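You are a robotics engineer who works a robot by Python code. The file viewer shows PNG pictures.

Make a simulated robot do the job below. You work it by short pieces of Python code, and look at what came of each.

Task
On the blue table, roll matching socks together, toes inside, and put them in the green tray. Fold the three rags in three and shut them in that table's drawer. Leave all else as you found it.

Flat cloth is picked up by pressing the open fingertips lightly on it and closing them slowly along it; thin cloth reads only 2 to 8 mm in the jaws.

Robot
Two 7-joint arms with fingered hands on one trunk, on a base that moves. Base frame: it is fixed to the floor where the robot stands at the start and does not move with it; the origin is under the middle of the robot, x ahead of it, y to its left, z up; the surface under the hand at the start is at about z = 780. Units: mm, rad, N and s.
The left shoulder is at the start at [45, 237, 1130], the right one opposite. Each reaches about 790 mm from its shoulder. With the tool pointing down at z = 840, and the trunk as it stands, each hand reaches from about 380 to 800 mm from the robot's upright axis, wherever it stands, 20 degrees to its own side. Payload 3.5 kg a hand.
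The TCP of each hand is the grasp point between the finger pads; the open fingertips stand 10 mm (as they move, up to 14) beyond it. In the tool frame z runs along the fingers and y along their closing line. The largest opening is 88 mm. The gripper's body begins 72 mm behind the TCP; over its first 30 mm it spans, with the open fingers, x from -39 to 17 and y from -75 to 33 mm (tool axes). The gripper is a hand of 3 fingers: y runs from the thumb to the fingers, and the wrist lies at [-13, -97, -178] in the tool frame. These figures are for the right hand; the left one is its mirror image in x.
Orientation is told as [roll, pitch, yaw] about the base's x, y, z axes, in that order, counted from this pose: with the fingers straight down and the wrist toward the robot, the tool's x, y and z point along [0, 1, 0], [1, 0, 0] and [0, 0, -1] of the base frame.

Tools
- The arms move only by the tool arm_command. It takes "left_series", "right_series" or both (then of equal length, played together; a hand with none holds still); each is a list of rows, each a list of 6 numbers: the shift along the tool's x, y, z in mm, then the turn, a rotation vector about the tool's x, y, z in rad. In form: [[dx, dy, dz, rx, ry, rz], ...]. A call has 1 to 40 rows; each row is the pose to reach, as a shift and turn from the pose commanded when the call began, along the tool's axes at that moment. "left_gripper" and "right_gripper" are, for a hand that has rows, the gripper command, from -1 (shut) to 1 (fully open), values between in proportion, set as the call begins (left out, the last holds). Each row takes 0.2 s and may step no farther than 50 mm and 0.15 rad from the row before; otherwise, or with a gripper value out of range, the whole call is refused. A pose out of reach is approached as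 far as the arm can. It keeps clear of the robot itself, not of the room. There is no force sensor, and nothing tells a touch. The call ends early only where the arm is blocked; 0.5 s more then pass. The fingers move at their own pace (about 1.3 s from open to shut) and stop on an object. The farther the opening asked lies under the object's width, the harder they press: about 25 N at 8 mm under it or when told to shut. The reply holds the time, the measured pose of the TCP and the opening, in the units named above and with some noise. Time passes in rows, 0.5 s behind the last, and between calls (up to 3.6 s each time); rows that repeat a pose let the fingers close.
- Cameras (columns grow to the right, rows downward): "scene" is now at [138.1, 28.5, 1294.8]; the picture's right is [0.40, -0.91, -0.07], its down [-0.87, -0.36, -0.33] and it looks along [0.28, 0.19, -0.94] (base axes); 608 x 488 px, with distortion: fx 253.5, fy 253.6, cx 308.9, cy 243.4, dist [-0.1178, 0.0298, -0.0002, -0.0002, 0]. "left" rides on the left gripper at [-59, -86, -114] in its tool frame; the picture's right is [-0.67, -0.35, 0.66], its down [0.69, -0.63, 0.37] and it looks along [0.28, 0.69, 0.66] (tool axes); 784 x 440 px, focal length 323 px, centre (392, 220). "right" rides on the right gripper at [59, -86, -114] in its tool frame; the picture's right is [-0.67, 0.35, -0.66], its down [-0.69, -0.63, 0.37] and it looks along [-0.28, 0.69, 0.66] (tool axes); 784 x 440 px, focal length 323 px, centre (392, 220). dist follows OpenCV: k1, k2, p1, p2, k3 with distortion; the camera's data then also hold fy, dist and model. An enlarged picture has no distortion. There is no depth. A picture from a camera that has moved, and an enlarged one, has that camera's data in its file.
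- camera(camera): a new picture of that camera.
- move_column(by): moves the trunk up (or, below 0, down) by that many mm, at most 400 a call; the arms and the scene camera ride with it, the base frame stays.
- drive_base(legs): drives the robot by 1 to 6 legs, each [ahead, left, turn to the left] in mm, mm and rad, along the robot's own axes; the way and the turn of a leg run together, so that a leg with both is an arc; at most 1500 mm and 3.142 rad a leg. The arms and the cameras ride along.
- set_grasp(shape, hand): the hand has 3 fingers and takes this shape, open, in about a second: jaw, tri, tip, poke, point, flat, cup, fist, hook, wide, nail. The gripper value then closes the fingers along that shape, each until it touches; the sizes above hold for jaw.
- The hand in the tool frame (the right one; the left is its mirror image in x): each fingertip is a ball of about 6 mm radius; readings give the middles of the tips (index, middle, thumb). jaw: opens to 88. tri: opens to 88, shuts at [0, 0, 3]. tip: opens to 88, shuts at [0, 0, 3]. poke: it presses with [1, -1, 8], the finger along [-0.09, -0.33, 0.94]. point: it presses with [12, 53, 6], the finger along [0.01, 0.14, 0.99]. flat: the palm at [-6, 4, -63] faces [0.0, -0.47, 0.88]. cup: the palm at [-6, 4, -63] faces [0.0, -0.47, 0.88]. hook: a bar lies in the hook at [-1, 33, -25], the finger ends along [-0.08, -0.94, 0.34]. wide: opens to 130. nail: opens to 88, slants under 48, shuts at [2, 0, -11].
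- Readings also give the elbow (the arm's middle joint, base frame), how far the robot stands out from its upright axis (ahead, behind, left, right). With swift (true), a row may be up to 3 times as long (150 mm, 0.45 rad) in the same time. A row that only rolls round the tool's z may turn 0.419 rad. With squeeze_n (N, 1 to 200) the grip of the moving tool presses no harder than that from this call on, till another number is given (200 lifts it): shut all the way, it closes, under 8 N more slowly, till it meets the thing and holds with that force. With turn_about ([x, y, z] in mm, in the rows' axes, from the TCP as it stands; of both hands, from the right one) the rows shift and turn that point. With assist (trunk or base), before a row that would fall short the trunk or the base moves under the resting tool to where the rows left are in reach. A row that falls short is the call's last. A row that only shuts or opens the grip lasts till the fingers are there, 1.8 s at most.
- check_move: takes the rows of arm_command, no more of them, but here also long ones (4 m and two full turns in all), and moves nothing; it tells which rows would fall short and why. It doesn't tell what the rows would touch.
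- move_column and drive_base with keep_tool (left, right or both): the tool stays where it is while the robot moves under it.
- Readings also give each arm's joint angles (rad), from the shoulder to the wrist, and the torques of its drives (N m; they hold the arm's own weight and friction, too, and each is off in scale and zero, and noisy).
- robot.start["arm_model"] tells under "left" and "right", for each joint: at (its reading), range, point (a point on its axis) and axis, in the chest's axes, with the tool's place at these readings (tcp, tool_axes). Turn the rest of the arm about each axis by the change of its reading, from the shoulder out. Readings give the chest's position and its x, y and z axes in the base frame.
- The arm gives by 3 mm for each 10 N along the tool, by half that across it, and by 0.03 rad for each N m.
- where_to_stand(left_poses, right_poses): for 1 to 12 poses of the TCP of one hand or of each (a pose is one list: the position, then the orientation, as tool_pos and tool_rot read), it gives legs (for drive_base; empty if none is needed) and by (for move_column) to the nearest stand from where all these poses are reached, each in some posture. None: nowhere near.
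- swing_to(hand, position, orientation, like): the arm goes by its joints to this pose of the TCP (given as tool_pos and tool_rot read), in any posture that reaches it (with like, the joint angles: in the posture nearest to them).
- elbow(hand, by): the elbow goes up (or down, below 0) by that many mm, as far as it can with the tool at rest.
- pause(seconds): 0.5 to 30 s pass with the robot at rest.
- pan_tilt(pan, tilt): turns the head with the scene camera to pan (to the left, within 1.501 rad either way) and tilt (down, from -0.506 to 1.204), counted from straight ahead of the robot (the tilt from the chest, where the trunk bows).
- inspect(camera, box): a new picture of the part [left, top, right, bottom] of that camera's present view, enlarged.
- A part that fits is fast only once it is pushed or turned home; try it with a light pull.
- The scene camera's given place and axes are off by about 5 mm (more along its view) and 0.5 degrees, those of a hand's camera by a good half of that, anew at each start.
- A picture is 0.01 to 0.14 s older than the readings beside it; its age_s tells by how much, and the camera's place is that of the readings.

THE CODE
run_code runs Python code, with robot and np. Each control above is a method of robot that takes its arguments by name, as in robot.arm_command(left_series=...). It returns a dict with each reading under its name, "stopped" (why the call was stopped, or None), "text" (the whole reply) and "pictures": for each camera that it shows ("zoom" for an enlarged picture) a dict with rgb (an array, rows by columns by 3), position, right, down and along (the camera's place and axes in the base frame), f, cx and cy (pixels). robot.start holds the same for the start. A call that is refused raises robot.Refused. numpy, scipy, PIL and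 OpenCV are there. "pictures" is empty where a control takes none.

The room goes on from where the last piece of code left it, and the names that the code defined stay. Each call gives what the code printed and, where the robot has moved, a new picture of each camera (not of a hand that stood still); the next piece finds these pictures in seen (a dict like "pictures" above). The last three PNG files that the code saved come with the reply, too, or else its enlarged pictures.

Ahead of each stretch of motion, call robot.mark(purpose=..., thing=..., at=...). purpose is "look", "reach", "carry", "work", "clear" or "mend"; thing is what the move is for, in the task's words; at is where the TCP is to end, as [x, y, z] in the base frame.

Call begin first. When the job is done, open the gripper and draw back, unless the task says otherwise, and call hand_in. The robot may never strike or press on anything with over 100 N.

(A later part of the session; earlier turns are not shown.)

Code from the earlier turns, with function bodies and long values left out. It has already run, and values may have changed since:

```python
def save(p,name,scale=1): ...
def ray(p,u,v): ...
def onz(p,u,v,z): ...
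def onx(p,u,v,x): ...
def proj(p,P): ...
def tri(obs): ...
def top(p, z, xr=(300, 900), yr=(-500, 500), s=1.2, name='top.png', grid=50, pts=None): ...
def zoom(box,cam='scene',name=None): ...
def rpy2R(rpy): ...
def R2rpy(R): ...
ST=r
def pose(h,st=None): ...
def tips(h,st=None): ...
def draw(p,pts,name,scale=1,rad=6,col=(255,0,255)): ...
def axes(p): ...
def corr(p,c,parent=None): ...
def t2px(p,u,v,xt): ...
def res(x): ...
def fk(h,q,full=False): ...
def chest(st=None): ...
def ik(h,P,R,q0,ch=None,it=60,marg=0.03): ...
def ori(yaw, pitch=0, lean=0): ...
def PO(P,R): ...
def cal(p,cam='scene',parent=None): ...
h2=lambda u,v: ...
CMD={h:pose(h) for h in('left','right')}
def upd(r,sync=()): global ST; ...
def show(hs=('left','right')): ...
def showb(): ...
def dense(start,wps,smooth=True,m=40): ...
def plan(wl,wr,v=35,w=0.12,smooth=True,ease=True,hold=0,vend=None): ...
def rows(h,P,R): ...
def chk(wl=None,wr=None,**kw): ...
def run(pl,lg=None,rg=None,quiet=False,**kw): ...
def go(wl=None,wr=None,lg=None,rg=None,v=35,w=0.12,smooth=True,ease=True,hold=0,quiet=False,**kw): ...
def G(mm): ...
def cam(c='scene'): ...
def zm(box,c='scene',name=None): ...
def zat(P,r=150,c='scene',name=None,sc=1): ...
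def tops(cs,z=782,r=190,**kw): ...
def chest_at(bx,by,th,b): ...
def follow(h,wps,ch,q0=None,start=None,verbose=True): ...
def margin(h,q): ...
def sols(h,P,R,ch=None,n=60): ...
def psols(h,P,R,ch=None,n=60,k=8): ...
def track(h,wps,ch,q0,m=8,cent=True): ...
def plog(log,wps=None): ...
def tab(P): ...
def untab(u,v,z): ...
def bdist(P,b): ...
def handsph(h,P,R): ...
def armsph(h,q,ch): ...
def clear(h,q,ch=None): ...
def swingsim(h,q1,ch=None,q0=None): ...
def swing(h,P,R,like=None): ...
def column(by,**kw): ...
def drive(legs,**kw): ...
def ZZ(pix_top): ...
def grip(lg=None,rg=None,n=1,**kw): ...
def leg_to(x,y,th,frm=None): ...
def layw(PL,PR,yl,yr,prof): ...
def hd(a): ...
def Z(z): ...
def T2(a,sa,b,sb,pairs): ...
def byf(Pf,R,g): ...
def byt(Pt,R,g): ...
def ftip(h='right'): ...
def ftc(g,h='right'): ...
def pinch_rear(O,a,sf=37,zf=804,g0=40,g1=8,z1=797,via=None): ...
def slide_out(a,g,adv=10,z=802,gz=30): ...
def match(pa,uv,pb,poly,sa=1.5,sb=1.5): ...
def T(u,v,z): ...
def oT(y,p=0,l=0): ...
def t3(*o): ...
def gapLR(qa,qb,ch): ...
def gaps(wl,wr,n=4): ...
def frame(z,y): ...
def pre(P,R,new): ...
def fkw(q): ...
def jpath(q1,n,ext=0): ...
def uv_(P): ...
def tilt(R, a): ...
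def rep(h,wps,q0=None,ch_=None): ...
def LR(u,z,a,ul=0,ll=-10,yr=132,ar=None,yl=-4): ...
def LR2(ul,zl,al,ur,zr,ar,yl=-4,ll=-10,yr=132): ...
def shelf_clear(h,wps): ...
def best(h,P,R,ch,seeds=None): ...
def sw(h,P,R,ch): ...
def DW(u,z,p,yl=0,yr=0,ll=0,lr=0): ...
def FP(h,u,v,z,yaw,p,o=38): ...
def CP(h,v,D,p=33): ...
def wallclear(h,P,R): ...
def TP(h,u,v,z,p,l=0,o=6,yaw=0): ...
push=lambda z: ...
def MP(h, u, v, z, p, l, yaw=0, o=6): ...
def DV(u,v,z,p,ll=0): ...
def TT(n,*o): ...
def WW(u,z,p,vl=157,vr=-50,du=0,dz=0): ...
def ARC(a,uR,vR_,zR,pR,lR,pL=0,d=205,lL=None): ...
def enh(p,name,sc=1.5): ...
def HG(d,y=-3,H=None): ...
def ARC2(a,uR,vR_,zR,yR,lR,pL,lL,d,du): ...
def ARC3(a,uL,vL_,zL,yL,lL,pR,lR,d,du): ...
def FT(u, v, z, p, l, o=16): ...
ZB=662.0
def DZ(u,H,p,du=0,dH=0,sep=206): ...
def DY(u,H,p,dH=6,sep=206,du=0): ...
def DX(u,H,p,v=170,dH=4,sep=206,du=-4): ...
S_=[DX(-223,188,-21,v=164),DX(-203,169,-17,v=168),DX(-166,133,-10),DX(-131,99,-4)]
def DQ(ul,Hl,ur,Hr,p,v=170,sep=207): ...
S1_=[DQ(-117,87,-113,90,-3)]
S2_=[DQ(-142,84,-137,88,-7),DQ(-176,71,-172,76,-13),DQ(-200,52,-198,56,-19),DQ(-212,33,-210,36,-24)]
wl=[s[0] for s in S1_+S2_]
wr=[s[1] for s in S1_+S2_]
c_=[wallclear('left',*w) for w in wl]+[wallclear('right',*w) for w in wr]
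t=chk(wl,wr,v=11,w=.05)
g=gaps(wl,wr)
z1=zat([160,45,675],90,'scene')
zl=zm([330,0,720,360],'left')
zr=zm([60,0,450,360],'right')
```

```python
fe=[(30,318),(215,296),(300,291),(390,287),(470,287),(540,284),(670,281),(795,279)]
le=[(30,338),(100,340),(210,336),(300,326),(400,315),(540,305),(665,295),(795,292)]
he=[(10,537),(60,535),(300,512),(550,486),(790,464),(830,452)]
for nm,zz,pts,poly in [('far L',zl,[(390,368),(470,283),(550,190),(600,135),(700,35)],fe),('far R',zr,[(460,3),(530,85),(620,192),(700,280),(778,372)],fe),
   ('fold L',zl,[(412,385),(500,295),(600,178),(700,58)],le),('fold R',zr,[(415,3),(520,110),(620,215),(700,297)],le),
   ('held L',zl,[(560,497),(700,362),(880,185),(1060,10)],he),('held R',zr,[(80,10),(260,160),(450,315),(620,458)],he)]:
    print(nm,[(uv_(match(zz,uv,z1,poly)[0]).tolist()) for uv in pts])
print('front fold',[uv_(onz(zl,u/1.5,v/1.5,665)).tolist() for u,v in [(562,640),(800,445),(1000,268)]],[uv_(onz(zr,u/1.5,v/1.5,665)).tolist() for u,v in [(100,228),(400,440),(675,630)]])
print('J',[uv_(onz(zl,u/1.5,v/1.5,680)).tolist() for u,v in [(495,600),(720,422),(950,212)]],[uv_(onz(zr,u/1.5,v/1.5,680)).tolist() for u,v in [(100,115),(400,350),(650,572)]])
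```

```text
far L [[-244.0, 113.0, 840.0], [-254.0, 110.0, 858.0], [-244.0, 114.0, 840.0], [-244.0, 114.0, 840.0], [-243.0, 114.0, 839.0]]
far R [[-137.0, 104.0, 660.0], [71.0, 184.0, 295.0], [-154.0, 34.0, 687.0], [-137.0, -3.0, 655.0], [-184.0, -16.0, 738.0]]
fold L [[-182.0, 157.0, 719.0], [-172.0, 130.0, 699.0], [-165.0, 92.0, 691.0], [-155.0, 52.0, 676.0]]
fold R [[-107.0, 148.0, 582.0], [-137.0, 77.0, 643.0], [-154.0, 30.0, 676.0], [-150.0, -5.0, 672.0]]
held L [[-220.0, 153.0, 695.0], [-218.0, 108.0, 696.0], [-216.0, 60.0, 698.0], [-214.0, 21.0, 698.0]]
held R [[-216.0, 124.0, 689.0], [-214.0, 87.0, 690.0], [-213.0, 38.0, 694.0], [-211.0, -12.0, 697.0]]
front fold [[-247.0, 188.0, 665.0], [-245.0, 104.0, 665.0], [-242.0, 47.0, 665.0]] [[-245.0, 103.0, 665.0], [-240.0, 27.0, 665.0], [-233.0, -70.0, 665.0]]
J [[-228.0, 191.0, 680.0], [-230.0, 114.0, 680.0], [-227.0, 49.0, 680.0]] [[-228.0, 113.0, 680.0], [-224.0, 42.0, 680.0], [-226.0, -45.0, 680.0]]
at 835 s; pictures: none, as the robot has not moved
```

```python
A_=[DQ(-224,21,-221,22,-32)]
B_=[DQ(-224,21,-222,21,-34)]
C_=[DQ(-227,24,-228,23,-40),DQ(-222,55,-222,55,-34),DQ(-205,100,-205,100,-22)]
al=A_+B_+C_
c_=[wallclear('left',*s_[0]) for s_ in al]+[wallclear('right',*s_[1]) for s_ in al]; print(c_)
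for s_ in al: print(uv_(s_[0][0]+s_[0][1]@np.array([0,-14,3.])),uv_(s_[1][0]+s_[1][1]@np.array([0,-14,3.])))
t=chk([s_[0] for s_ in al],[s_[1] for s_ in al],v=11,w=.06)
if 'short' not in t and min(c_)[0]>5:
    robot.mark(purpose='work',thing='white rag',at=[float(x) for x in A_[0][0][0]])
    go([A_[0][0]],[A_[0][1]],v=6,w=.05)
    robot.mark(purpose='clear',thing='white rag',at=[float(x) for x in C_[-1][0][0]])
    go([B_[0][0]],[B_[0][1]],lg=G(15),rg=G(15),v=1,w=.008,ease=False)
    go([s_[0] for s_ in C_],[s_[1] for s_ in C_],v=12,w=.07)
    pl=cam('left'); pr=cam('right')
    z1=zat([160,50,680],160,'scene'); enh(z1,'z1.png')
    top([pl],668,xr=(60,260),yr=(-130,220),s=3.0,grid=20,name='t1.png'); top([pr],668,xr=(60,260),yr=(-130,220),s=3.0,grid=20,name='t2.png')
```

```text
[(8, 'thumb'), (10, 'thumb'), (15, 'thumb'), (36, 'thumb'), (76, 'thumb'), (11, 'thumb'), (12, 'thumb'), (14, 'thumb'), (25, 'body2'), (59, 'knuckle')]
[-237.  170.  691.] [-234.  -37.  692.]
[-237.  170.  691.] [-235.  -37.  691.]
[-240.  170.  696.] [-241.  -37.  695.]
[-235.  170.  725.] [-235.  -37.  725.]
[-219.  170.  767.] [-219.  -37.  767.]
14 rows: every row is in reach
left fingertips at the last pose, as now bent (base frame): [[118.0, 150.0, 763.0], [120.0, 165.0, 758.0], [120.0, 157.0, 763.0]]
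right fingertips at the last pose, as now bent (base frame): [[130.0, -44.0, 760.0], [128.0, -63.0, 763.0], [127.0, -49.0, 764.0]]
left [100.2 153.  685.3] rpy [-0. 32.  3.] err [-1.  -0.3 -0.7] [-0.002 -0.004  0.005] gap 0.0 elbow [-65.0, 394.0, 917.0] q [ 0.87  0.73 -0.94  1.72  1.43 -1.8   1.62]
right [113.4 -52.5 687.3] rpy [ 0. 32.  3.] err [-0.6  0.9  0.3] [ 0.    -0.004 -0.003] gap 0.0 elbow [-48.0, -297.0, 885.0] q [ 0.91  0.42 -0.85  1.54  1.36 -1.97  1.61]
left [100.8 153.8 685.1] rpy [-0. 34.  3.] err [-0.4  0.5 -0.9] [-0.002  0.006  0.001] gap 15.5 elbow [-61.0, 391.0, 918.0] q [ 0.89  0.72 -0.93  1.68  1.49 -1.82  1.6 ]
right [112.3 -53.2 685.9] rpy [ 0. 34.  3.] err [-0.7  0.2 -0.1] [ 0.003  0.004 -0.004] gap 15.8 elbow [-46.0, -294.0, 886.0] q [ 0.92  0.42 -0.85  1.51  1.4  -1.98  1.59]
left [119.  155.2 763.9] rpy [ 0. 22.  3.] err [-1.2  1.  -1.1] [0.002 0.002 0.001] gap 15.2 elbow [-51.0, 415.0, 955.0] q [ 0.97  0.84 -0.91  1.94  1.47 -1.9   1.79]
right [130.  -52.7 764.3] rpy [-0. 22.  3.] err [ 0.  -0.1 -0.7] [-0.002  0.002  0.001] gap 15.8 elbow [-30.0, -314.0, 910.0] q [ 0.98  0.5  -0.82  1.77  1.42 -2.12  1.79]
at 840 s; pictures: scene, right, left, z1.png, t1.png, t2.png
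```

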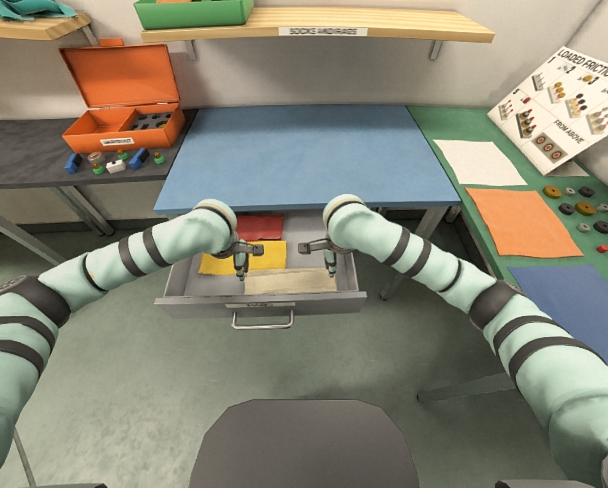

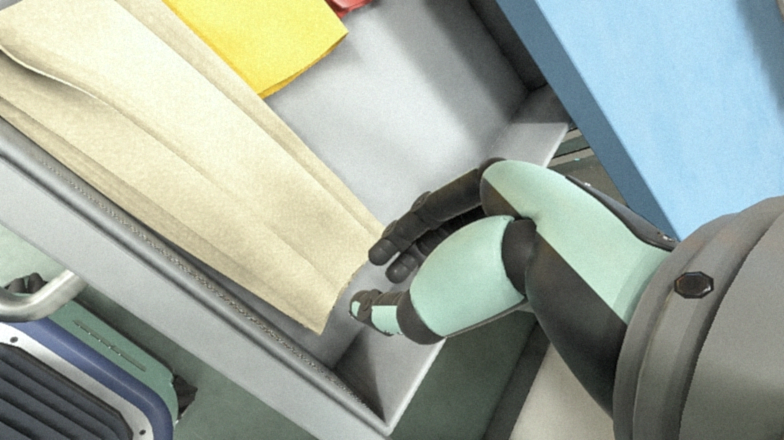

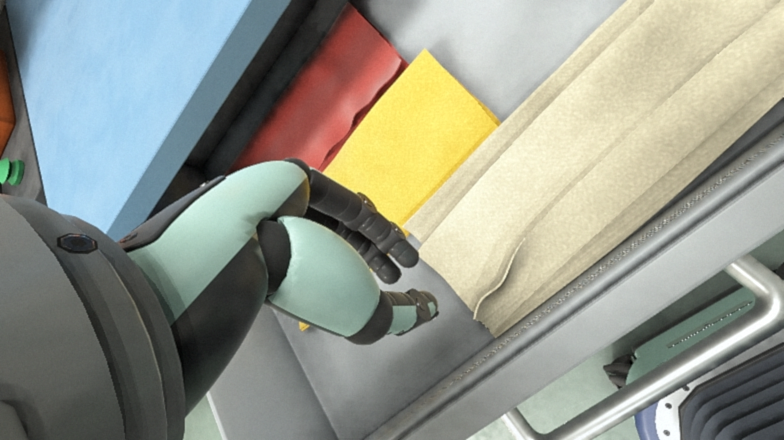

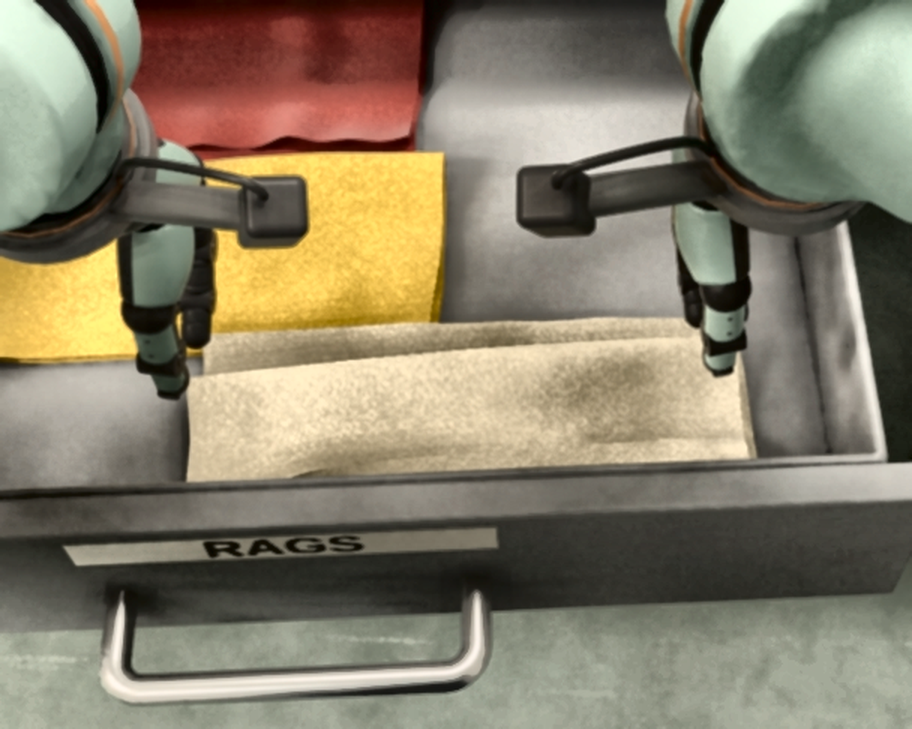

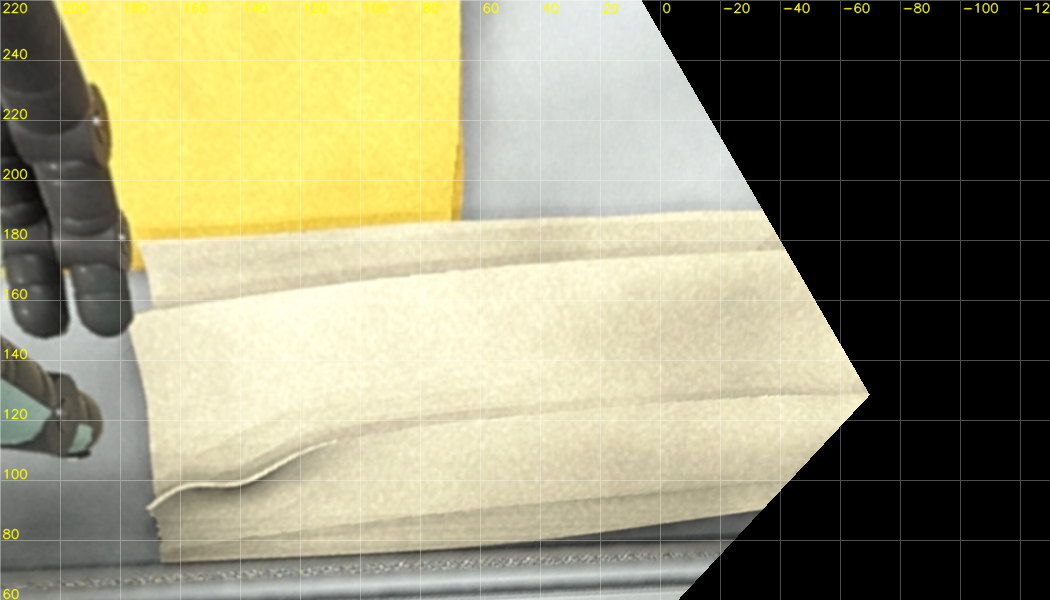

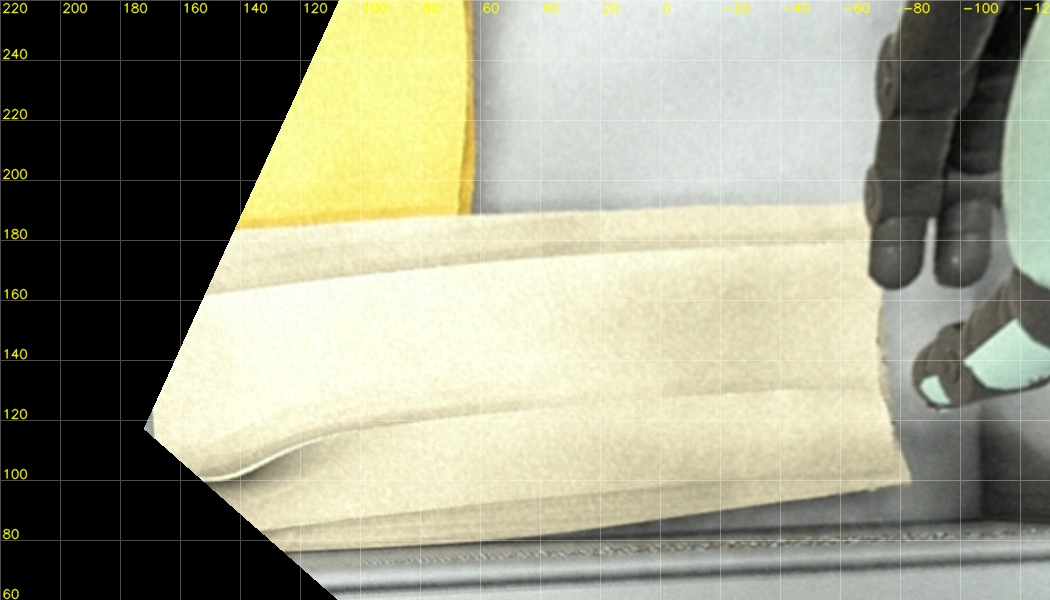

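```python
zl=zm([400,190,620,360],'left'); enh(zl,'zl.png')
zr=zm([200,190,400,350],'right'); enh(zr,'zr.png')
zm2=zm([0,0,260,260],'right'); enh(zm2,'zm.png')
```

```text
at 840 s; pictures: zl.png, zr.png, zm.png
```

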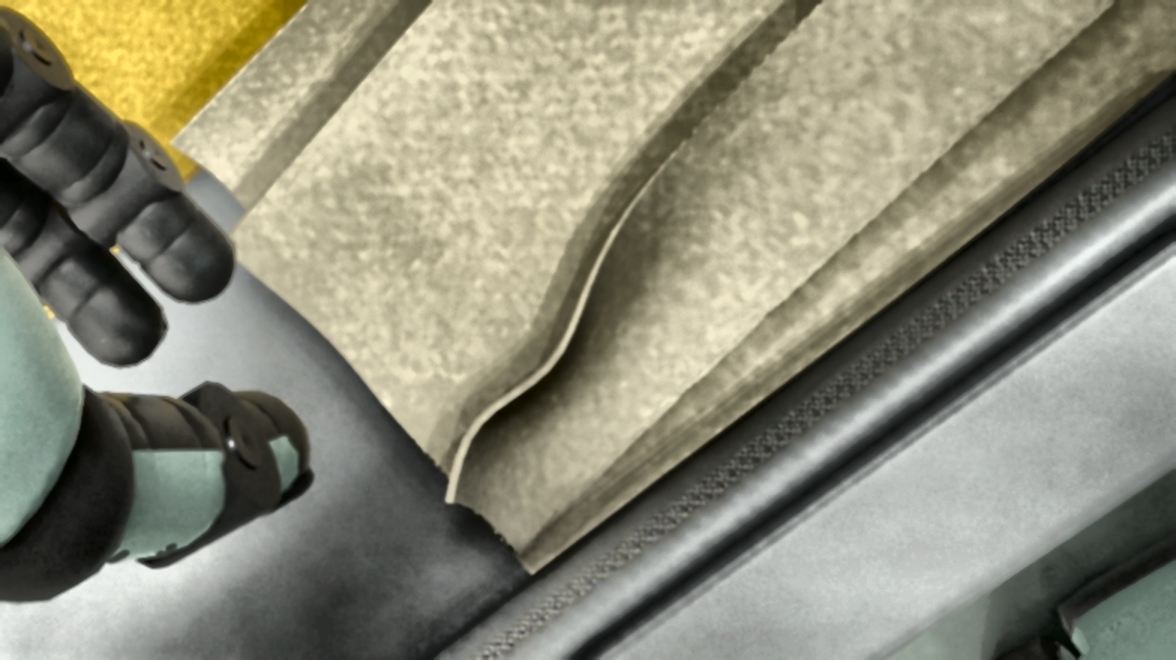

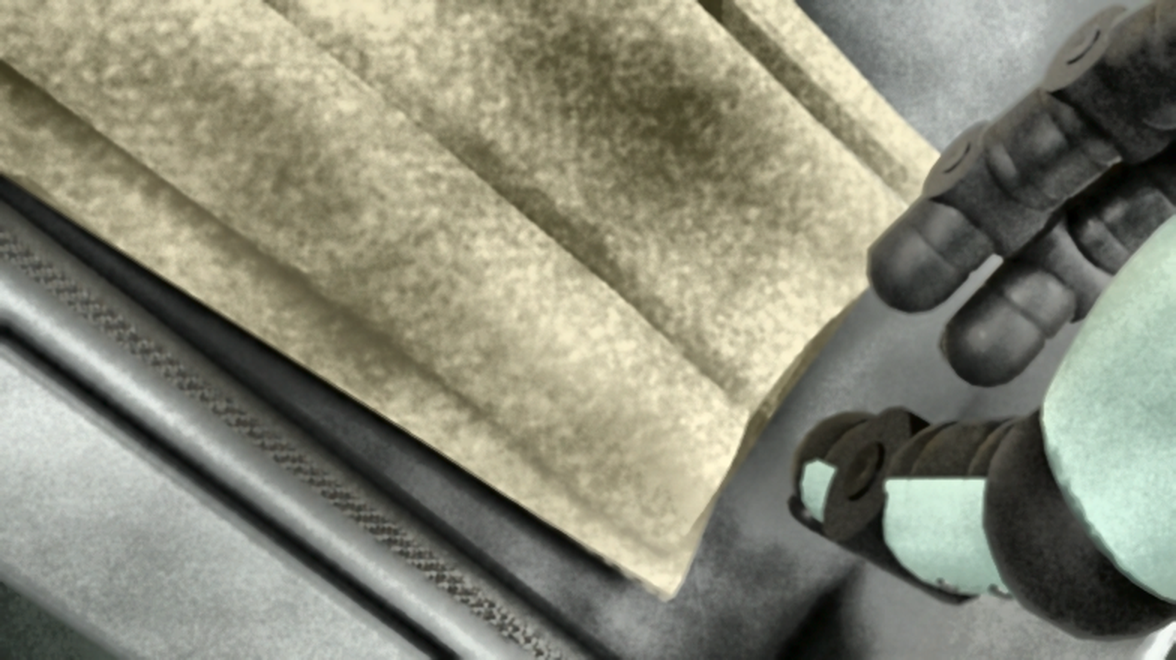

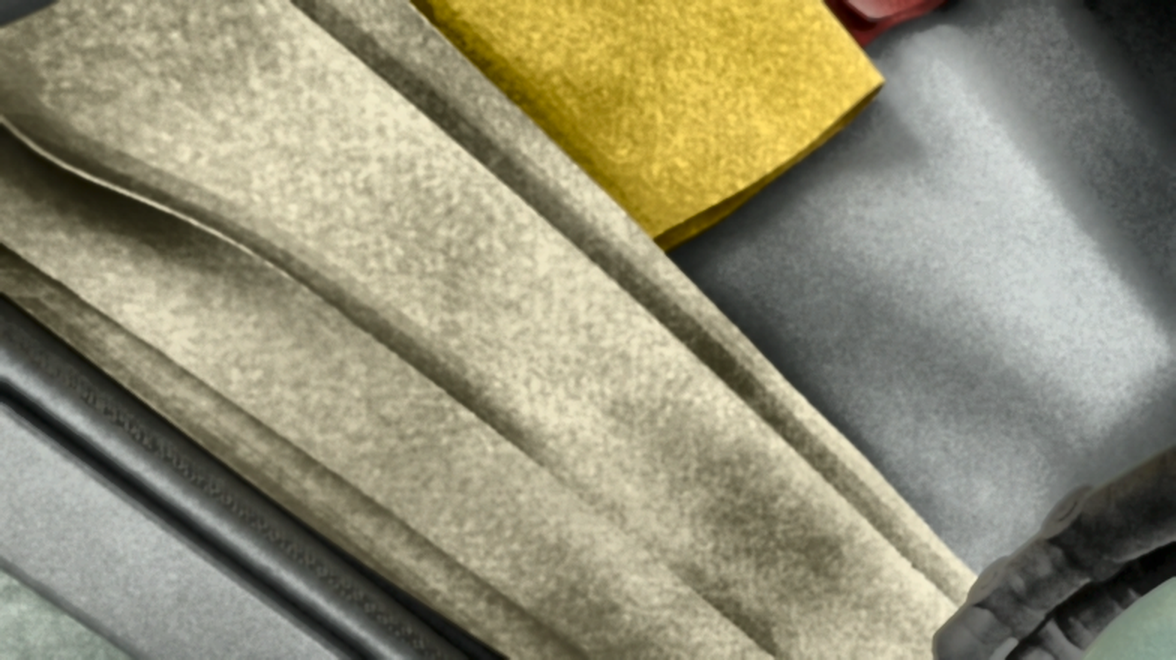

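```python
def FL(h,u,v,z,p,o):   # pose with the fingertips' middle at (u,v,z)
    R=oT(0,p); return (T(u,v,z)-R@np.array([2 if h=='left' else -2,o/2+6,3.]),R)
wl=[FL('left',-203,163,715,-36,20),FL('left',-211,162,678.5,-41,20)]
print([wallclear('left',*w) for w in wl],[uv_(w[0]+w[1]@np.array([0,-16,3.])) for w in wl])
t=chk(wl,None,v=14,w=.08); g=gaps(wl,[CMD['right']]*2); print(g)
if 'short' not in t and min(g[0])>5:
    robot.mark(purpose='mend',thing='white rag',at=[float(x) for x in wl[-1][0]])
    go(wl,None,lg=G(20),v=14,w=.08)
    print([uv_(t_).tolist() for t_ in tips('left')])
    zl=zm([350,200,530,360],'left'); enh(zl,'zl.png')
    zr=zm([0,0,160,130],'right'); enh(zr,'zr.png')
```

```text
[(47, 'thumb'), (22, 'thumb')] [array([-229.,  161.,  734.]), array([-235.,  160.,  699.])]
7 rows: every row is in reach
left fingertips at the last pose, as now bent (base frame): [[112.0, 139.0, 679.0], [112.0, 153.0, 679.0], [92.0, 143.0, 697.0]]
([34, 37, 50, 57], [203, 201, 207, 211])
left [104.1 144.  689.8] rpy [-0. 41.  3.] err [-0.5  0.6 -1.5] [-0.002  0.    -0.001] gap 18.2 elbow [-44.0, 374.1, 924.0] q [ 0.96  0.67 -0.95  1.56  1.64 -1.87  1.58]
[[-213.0, 155.0, 677.0], [-212.0, 169.0, 677.0], [-235.0, 160.0, 698.0]]
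at 842 s; pictures: scene, left, zl.png, zr.png
```

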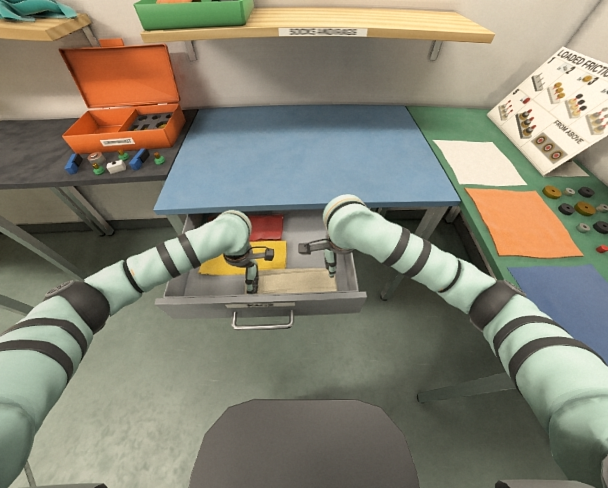

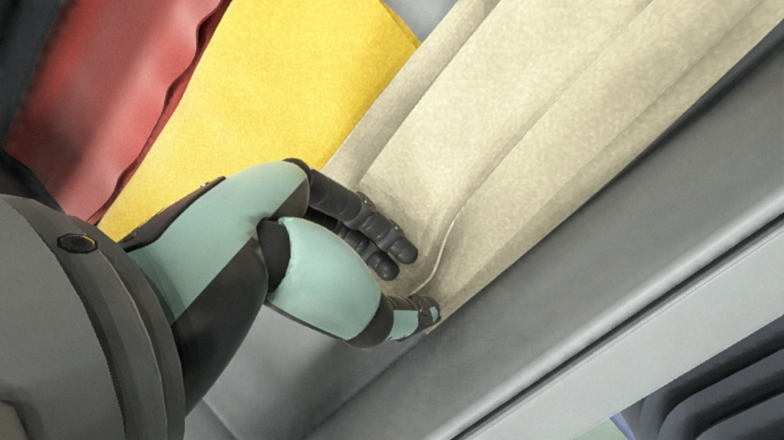

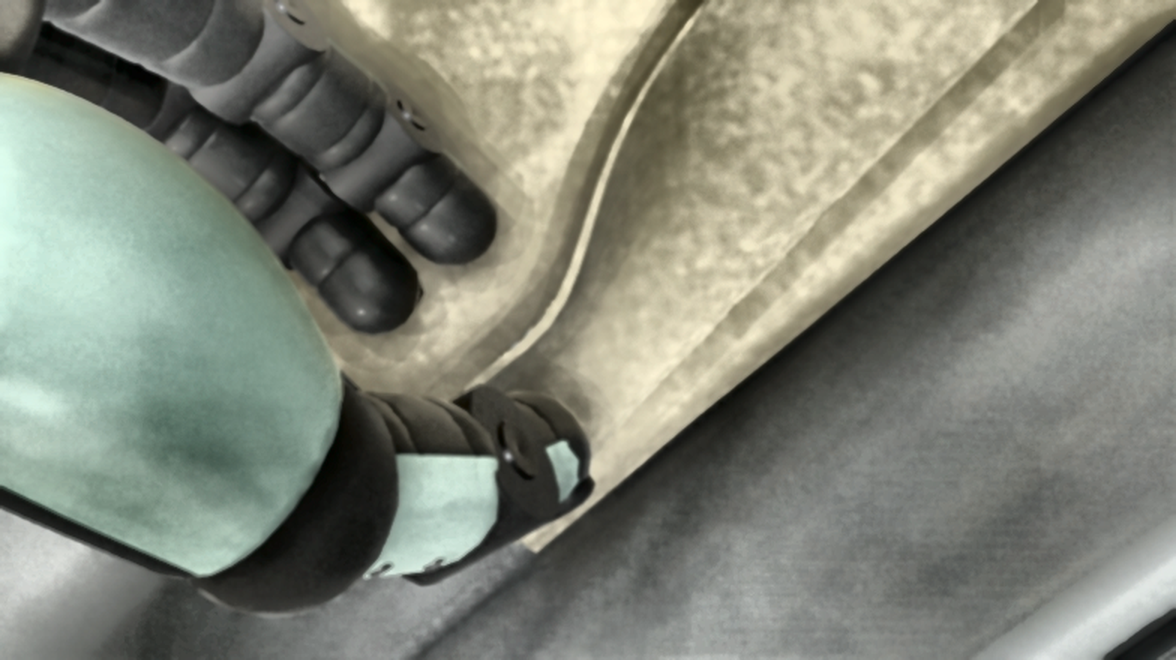

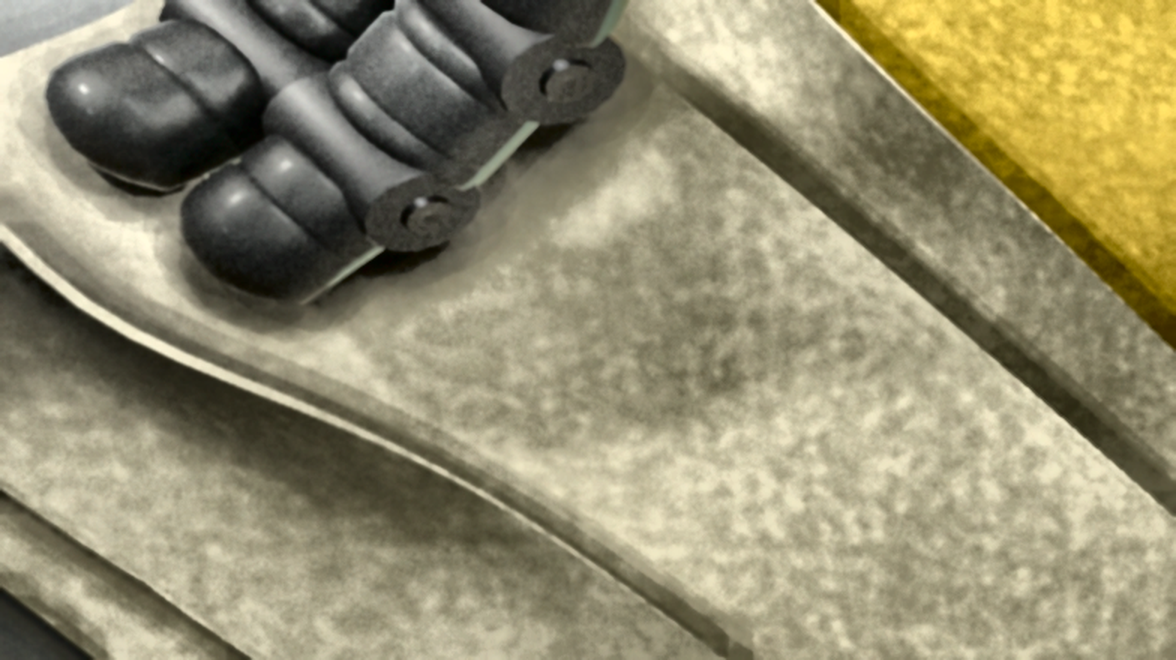

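```python
old=[(474,318),(478,303),(487,293),(503,281),(508,268),(516,251),(528,233),(560,198)]
for uv in [(470,388),(520,350),(550,318),(575,265),(600,190),(630,115)]:
    P,e,q_=match(zl,uv,pl,old,sb=1); 
    P2,e2,q2_=match(zl,uv,zr,[(0,238),(80,300),(160,345),(280,400),(400,450),(520,518),(640,600)])
    print(uv_(P),e,q_,'|',uv_(P2),e2,q2_)
print(uv_(zl['position']),uv_(pl['position']),uv_(zr['position']))
print('fingers by right cam',proj(zr,tips('left'))*1.5)
```

```text
[-228.  165.  687.] 0.0 [486. 294.] | [-227.  169.  674.] 2.7 [  0. 238.]
[-228.  157.  689.] 0.1 [495. 287.] | [-227.  155.  692.] 0.6 [  0. 238.]
[-228.  153.  686.] 0.0 [501. 282.] | [-227.  149.  696.] 0.0 [ 36. 266.]
[-225.  146.  687.] 0.0 [506. 272.] | [-225.  145.  690.] 0.0 [138. 333.]
[-221.  138.  684.] 0.0 [512. 260.] | [-221.  138.  684.] 0.0 [268. 394.]
[-218.  131.  679.] 0.0 [518. 248.] | [-218.  130.  683.] 0.0 [388. 445.]
[-210.  103.  832.] [-241.  113.  902.] [-240.   21.  902.]
fingers by right cam [[ 215.095  248.246]
 [  92.832  125.225]
 [-214.533  195.544]]
at 842 s; pictures: none, as the robot has not moved
```

```python
robot.mark(purpose='mend',thing='white rag',at=[float(x) for x in FL('left',-229,162,678,-28,0)[0]])
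go([FL('left',-216,162,678.3,-27,17)],None,lg=G(17),v=4,w=.06,ease=False)
print([uv_(t_).tolist() for t_ in tips('left')])
go([FL('left',-229.5,162,678.3,-28,0)],None,lg=-1,v=1.1,ease=False,hold=2,squeeze_n=7)
print([uv_(t_).tolist() for t_ in tips('left')],ST['left_fingertips'])
zl=zm([350,200,530,360],'left'); enh(zl,'zl.png')
zr=zm([0,0,160,130],'right'); enh(zr,'zr.png')
```

```text
left [ 96.9 143.5 686.2] rpy [-0. 27.  3.] err [-1.3  0.4 -1.4] [-0.005  0.002 -0.001] gap 16.5 elbow [-68.0, 396.0, 914.0] q [ 0.86  0.74 -0.96  1.79  1.33 -1.78  1.68]
[[-218.0, 156.0, 676.0], [-218.0, 170.0, 677.0], [-244.0, 160.0, 691.0]]
left [ 91.4 143.8 682.7] rpy [-0. 28.  3.] err [-0.9  1.  -1.1] [-0.003 -0.004 -0.001] gap 0.0 elbow [-71.0, 397.0, 912.0] q [ 0.85  0.74 -0.96  1.8   1.33 -1.78  1.68]
[[-235.0, 156.0, 679.0], [-234.0, 170.0, 679.0], [-242.0, 162.0, 683.0]] [[-4.8, 1.3, 3.1], [8.9, 1.9, 3.3], [0.5, -6.7, 3.0]]
at 846 s; pictures: scene, left, zl.png, zr.png
```

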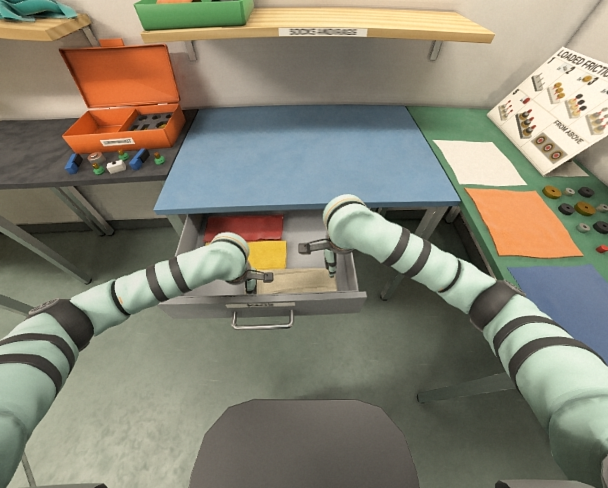

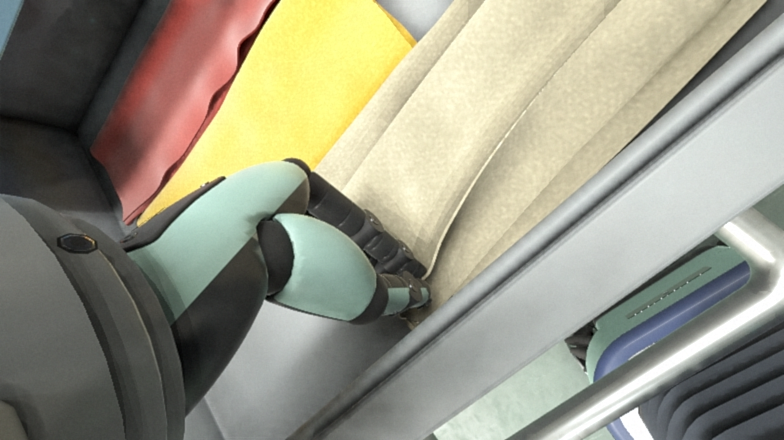

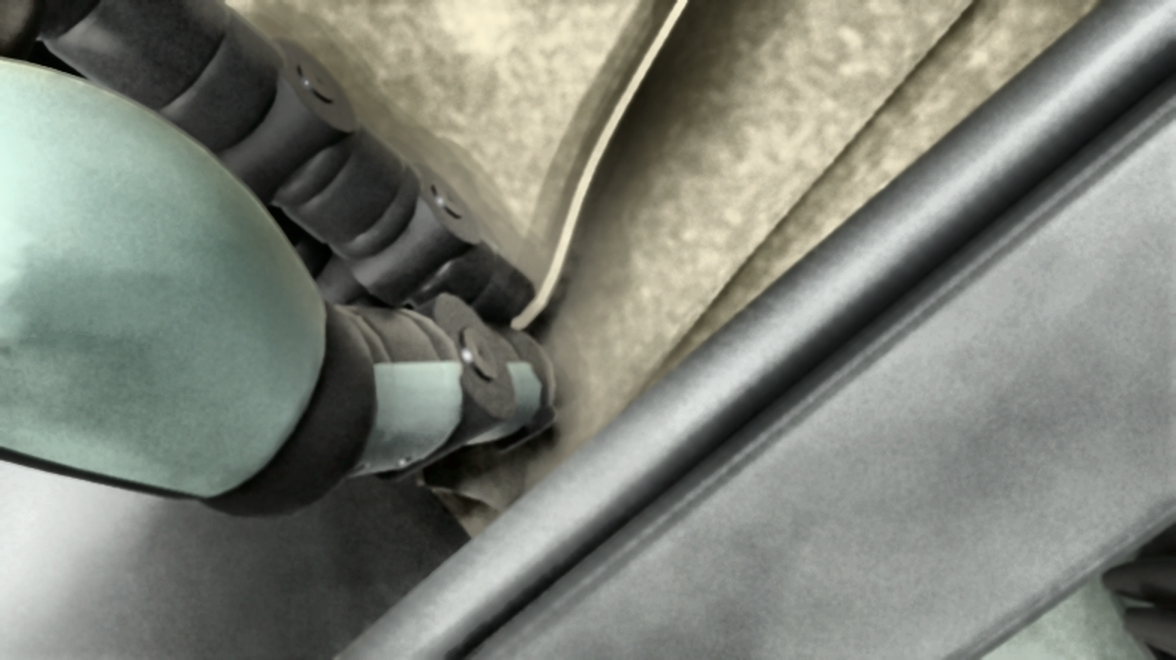

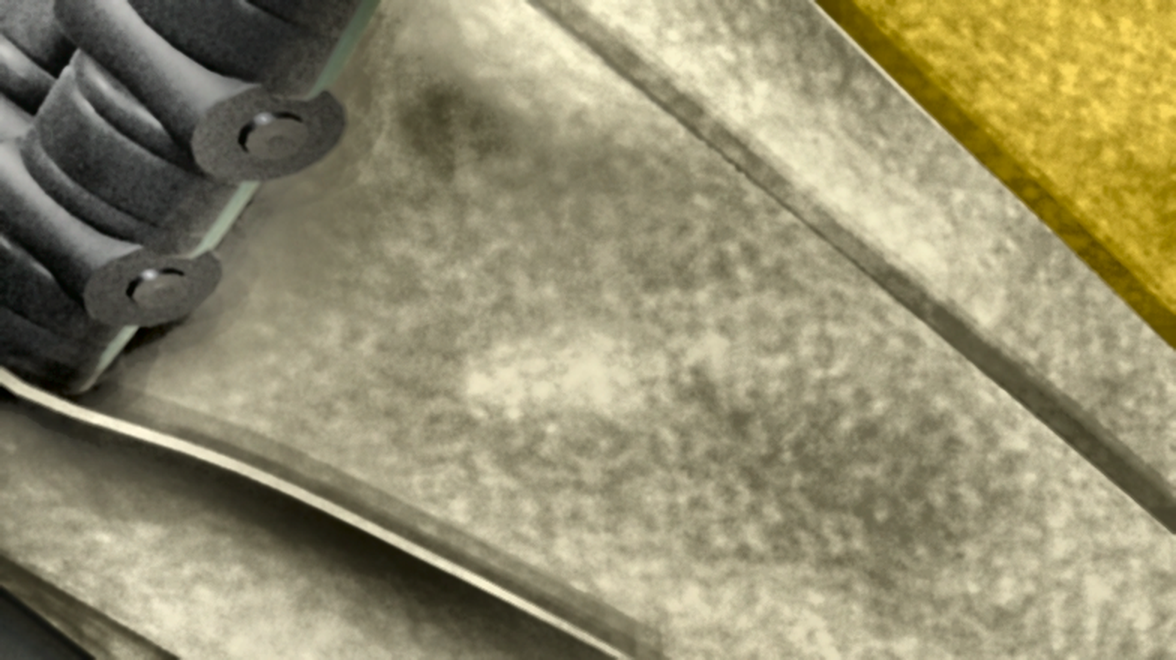

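```python
wl=[(T(-228,162,702),oT(0,-26)),(T(-208,160,728),oT(0,-20)),(T(-188,156,746),oT(0,-14))]
g=gaps(wl,[CMD['right']]*3); print(g)
if min(g[0])>5:
    robot.mark(purpose='mend',thing='white rag',at=[float(x) for x in wl[-1][0]])
    go(wl,None,v=9,w=.06)
    print(ST['left_fingertips'])
    pl=cam('left'); pr=cam('right')
    z1=zat([150,50,690],140,'scene'); enh(z1,'z1.png')
    zr=zm([0,0,400,350],'right'); enh(zr,'zr.png')
    zl=zm([380,0,784,350],'left'); enh(zl,'zl.png')
```

```text
([52, 40, 31, 27], [211, 203, 197, 195])
left [137.2 142.  745. ] rpy [-0. 14.  3.] err [-0.7  1.  -1. ] [-0.002  0.004  0.002] gap 0.0 elbow [-56.0, 404.0, 935.0] q [ 0.92  0.78 -0.92  1.92  1.23 -1.82  1.77]
[[-4.8, 1.3, 3.1], [8.9, 1.9, 3.3], [0.5, -6.7, 3.0]]
at 848 s; pictures: scene, left, z1.png, zr.png, zl.png
```

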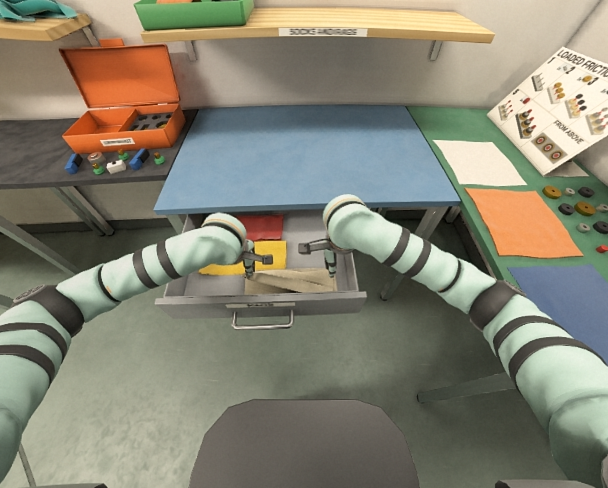

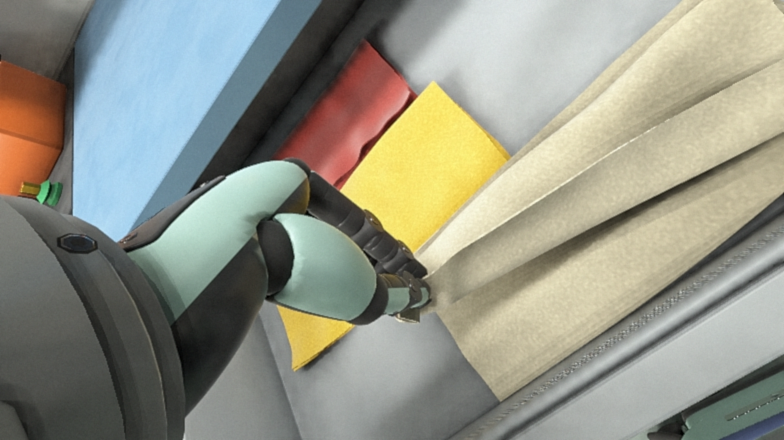

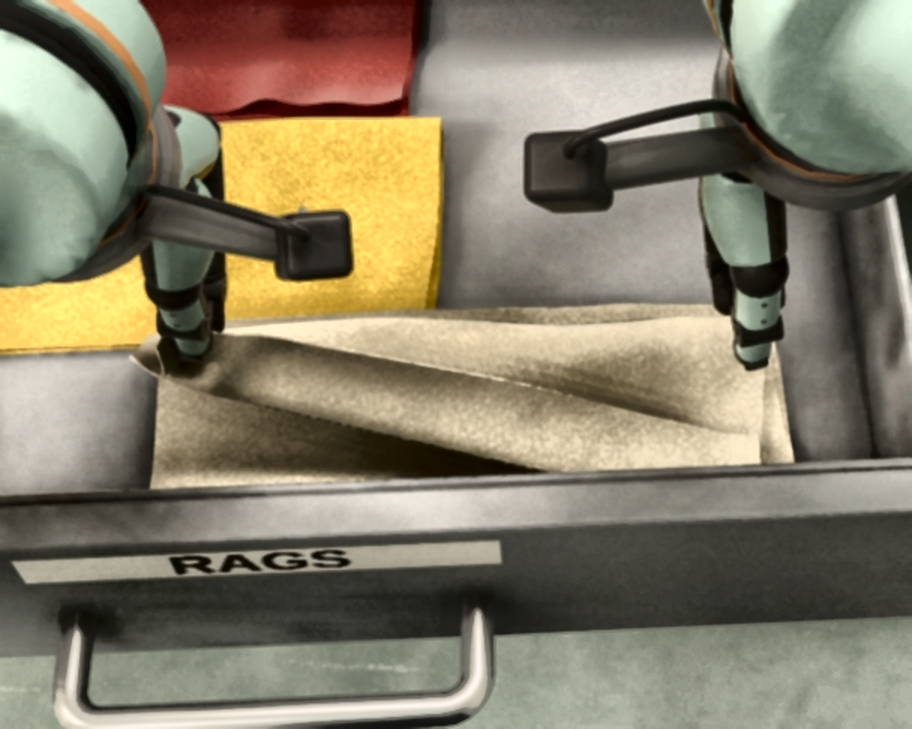

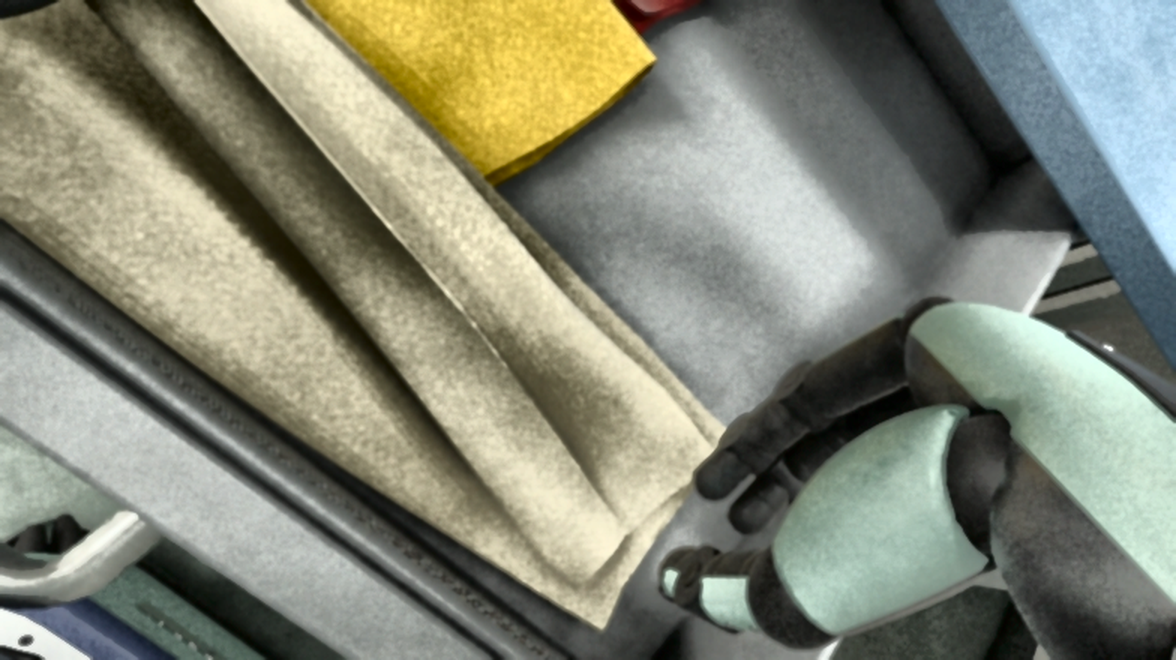

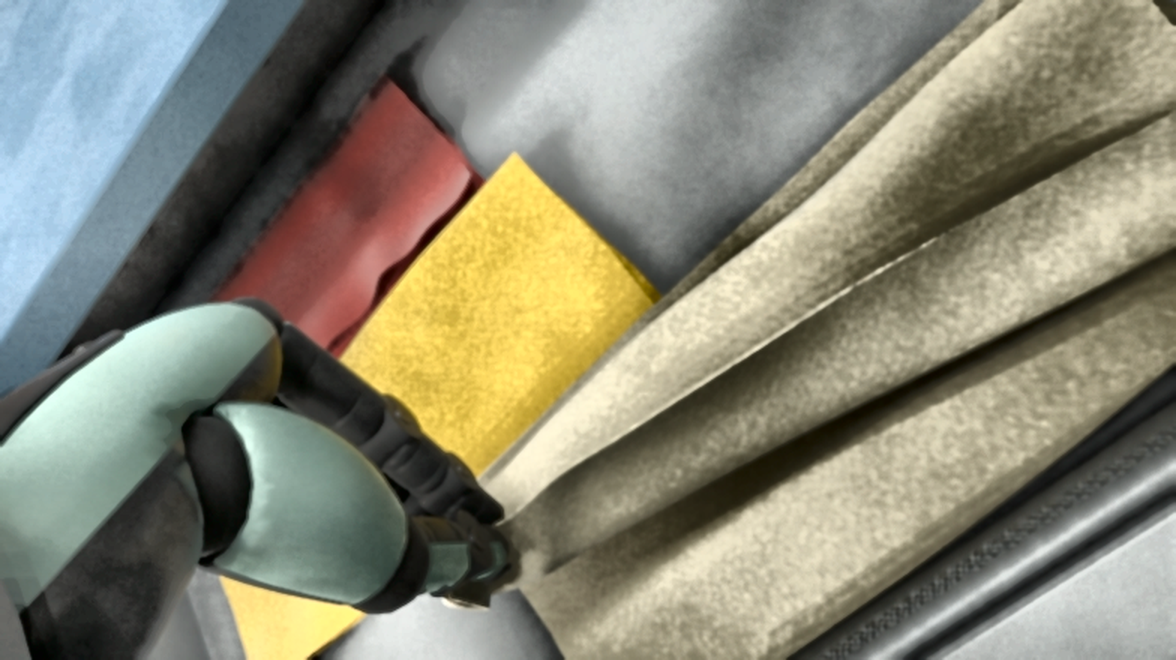

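```python
hz=[(240,335),(350,353),(450,372),(540,388),(640,411),(740,433),(760,436)]
hl=[(550,480),(700,385),(850,290),(935,240),(1050,175),(1176,110)]
for uv in [(195,0),(290,118),(400,245),(480,332),(515,385),(545,430),(585,485),(620,530)]:
    P,e,q_=match(zr,uv,z1,hz); P2,e2,q2_=match(zr,uv,zl,hl); print(uv,uv_(P),e,q_,'|',uv_(P2),e2,q2_)
print('crease'); jz=[(165,372),(300,412),(420,445),(540,470)]; jl=[(550,570),(750,462),(950,365),(1176,252)]
for uv in [(90,0),(200,140),(320,285),(420,410),(500,510),(580,583)]:
    P2,e2,q2_=match(zr,uv,zl,jl); print(uv,uv_(P2),e2,q2_,uv_(onz(zr,uv[0]/1.5,uv[1]/1.5,671)))
print([uv_(onz(zr,u/1.5,v/1.5,669)).tolist() for u,v in [(620,535),(600,628),(715,445)]])
```

```text
(195, 0) [-185.  134.  723.] 0.2 [267. 339.] | [-182.  141.  712.] 0.1 [550. 480.]
(290, 118) [-189.  105.  719.] 0.1 [346. 352.] | [-188.  107.  714.] 0.1 [653. 414.]
(400, 245) [-190.   71.  703.] 0.0 [443. 371.] | [-189.   72.  698.] 0.0 [772. 339.]
(480, 332) [-189.   39.  687.] 0.2 [528. 386.] | [-185.   41.  670.] 0.0 [859. 285.]
(515, 385) [-194.   20.  686.] 0.2 [578. 397.] | [-193.   20.  678.] 0.1 [951. 231.]
(545, 430) [-198.    2.  682.] 0.1 [626. 408.] | [-198.    2.  682.] 0.0 [1038.  182.]
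(585, 485) [-203.  -23.  678.] 0.2 [688. 422.] | [-201.  -24.  670.] 0.0 [1137.  130.]
(620, 530) [-205.  -46.  669.] 0.0 [749. 434.] | [-198.  -58.  629.] 1.7 [1176.  110.]
crease
(90, 0) [-196.  165.  691.] 0.4 [550. 570.] [-191.  178.  671.]
(200, 140) [-203.  126.  688.] 0.1 [660. 510.] [-200.  135.  671.]
(320, 285) [-211.   81.  680.] 0.1 [812. 432.] [-209.   84.  671.]
(420, 410) [-218.   36.  661.] 0.0 [973. 353.] [-219.   35.  671.]
(500, 510) [-226.  -10.  649.] 0.1 [1153.  264.] [-228.   -7.  671.]
(580, 583) [-218. -107.  466.] 2.4 [1176.  252.] [-230.  -47.  671.]
[[-207.0, -48.0, 669.0], [-237.0, -65.0, 669.0], [-153.0, -55.0, 669.0]]
at 848 s; pictures: none, as the robot has not moved
```

```python
wr=[FL('right',-178,5,722,-34,14),FL('right',-175,33,692,-38,14),FL('right',-183,35,679,-38,14),FL('right',-197,35,676.5,-38,14)]
wl=[(T(-188,156,746),oT(0,p_)) for p_ in (-10,-6,-4,-4)]
print([wallclear('right',*w) for w in wr],[wallclear('left',*w) for w in wl])
t=chk(wl,wr,v=12,w=.07); g=gaps(wl,wr); print(g)
if 'short' not in t and min(g[0])>5:
    robot.mark(purpose='mend',thing='white rag',at=[float(x) for x in wr[-1][0]])
    go(wl[:2],wr[:2],rg=G(14),v=16,w=.08)
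    go(wl[2:],wr[2:],v=6,w=.05)
    print([uv_(t_).tolist() for t_ in tips('right')])
    zr=zm([270,190,470,360],'right'); enh(zr,'zr.png')
    zl=zm([500,60,784,300],'left'); enh(zl,'zl.png')
```

```text
[(66, 'thumb'), (57, 'knuckle'), (44, 'knuckle'), (33, 'thumb')] [(51, 'thumb'), (47, 'thumb'), (46, 'thumb'), (46, 'thumb')]
12 rows: every row is in reach
left fingertips at the last pose, as now bent (base frame): [[140.0, 138.0, 742.0], [139.0, 151.0, 742.0], [132.0, 141.0, 743.0]]
right fingertips at the last pose, as now bent (base frame): [[135.0, 27.0, 675.0], [134.0, 13.0, 676.0], [113.0, 21.0, 693.0]]
([17, 10, 16, 12, 7, 6], [182, 161, 143, 129, 132, 134])
left [137.4 142.  745.2] rpy [-0.  6.  3.] err [-0.5  1.  -0.8] [-0.004  0.     0.002] gap 0.0 elbow [-69.0, 410.0, 926.0] q [ 0.87  0.79 -0.94  2.    1.03 -1.79  1.82]
right [147.9  21.  701.6] rpy [-0. 38.  3.] err [-0.3  0.7 -0.8] [-0.002 -0.     0.005] gap 14.9 elbow [-11.1, -207.0, 919.0] q [ 1.13  0.18 -0.85  1.09  1.44 -1.95  1.51]
left [138.1 141.1 745.4] rpy [0. 4. 3.] err [ 0.2  0.1 -0.6] [-0.     0.     0.002] gap 0.0 elbow [-71.0, 410.0, 924.0] q [ 0.86  0.79 -0.95  2.02  0.98 -1.79  1.83]
right [125.8  21.6 686.1] rpy [-0. 38.  3.] err [-0.3  0.3 -0.8] [-0.002 -0.     0.005] gap 14.9 elbow [-21.0, -215.0, 904.0] q [ 1.07  0.19 -0.88  1.18  1.41 -1.95  1.56]
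[[-198.0, 43.0, 676.0], [-198.0, 28.0, 676.0], [-218.0, 37.0, 693.0]]
at 853 s; pictures: scene, right, left, zr.png, zl.png
```

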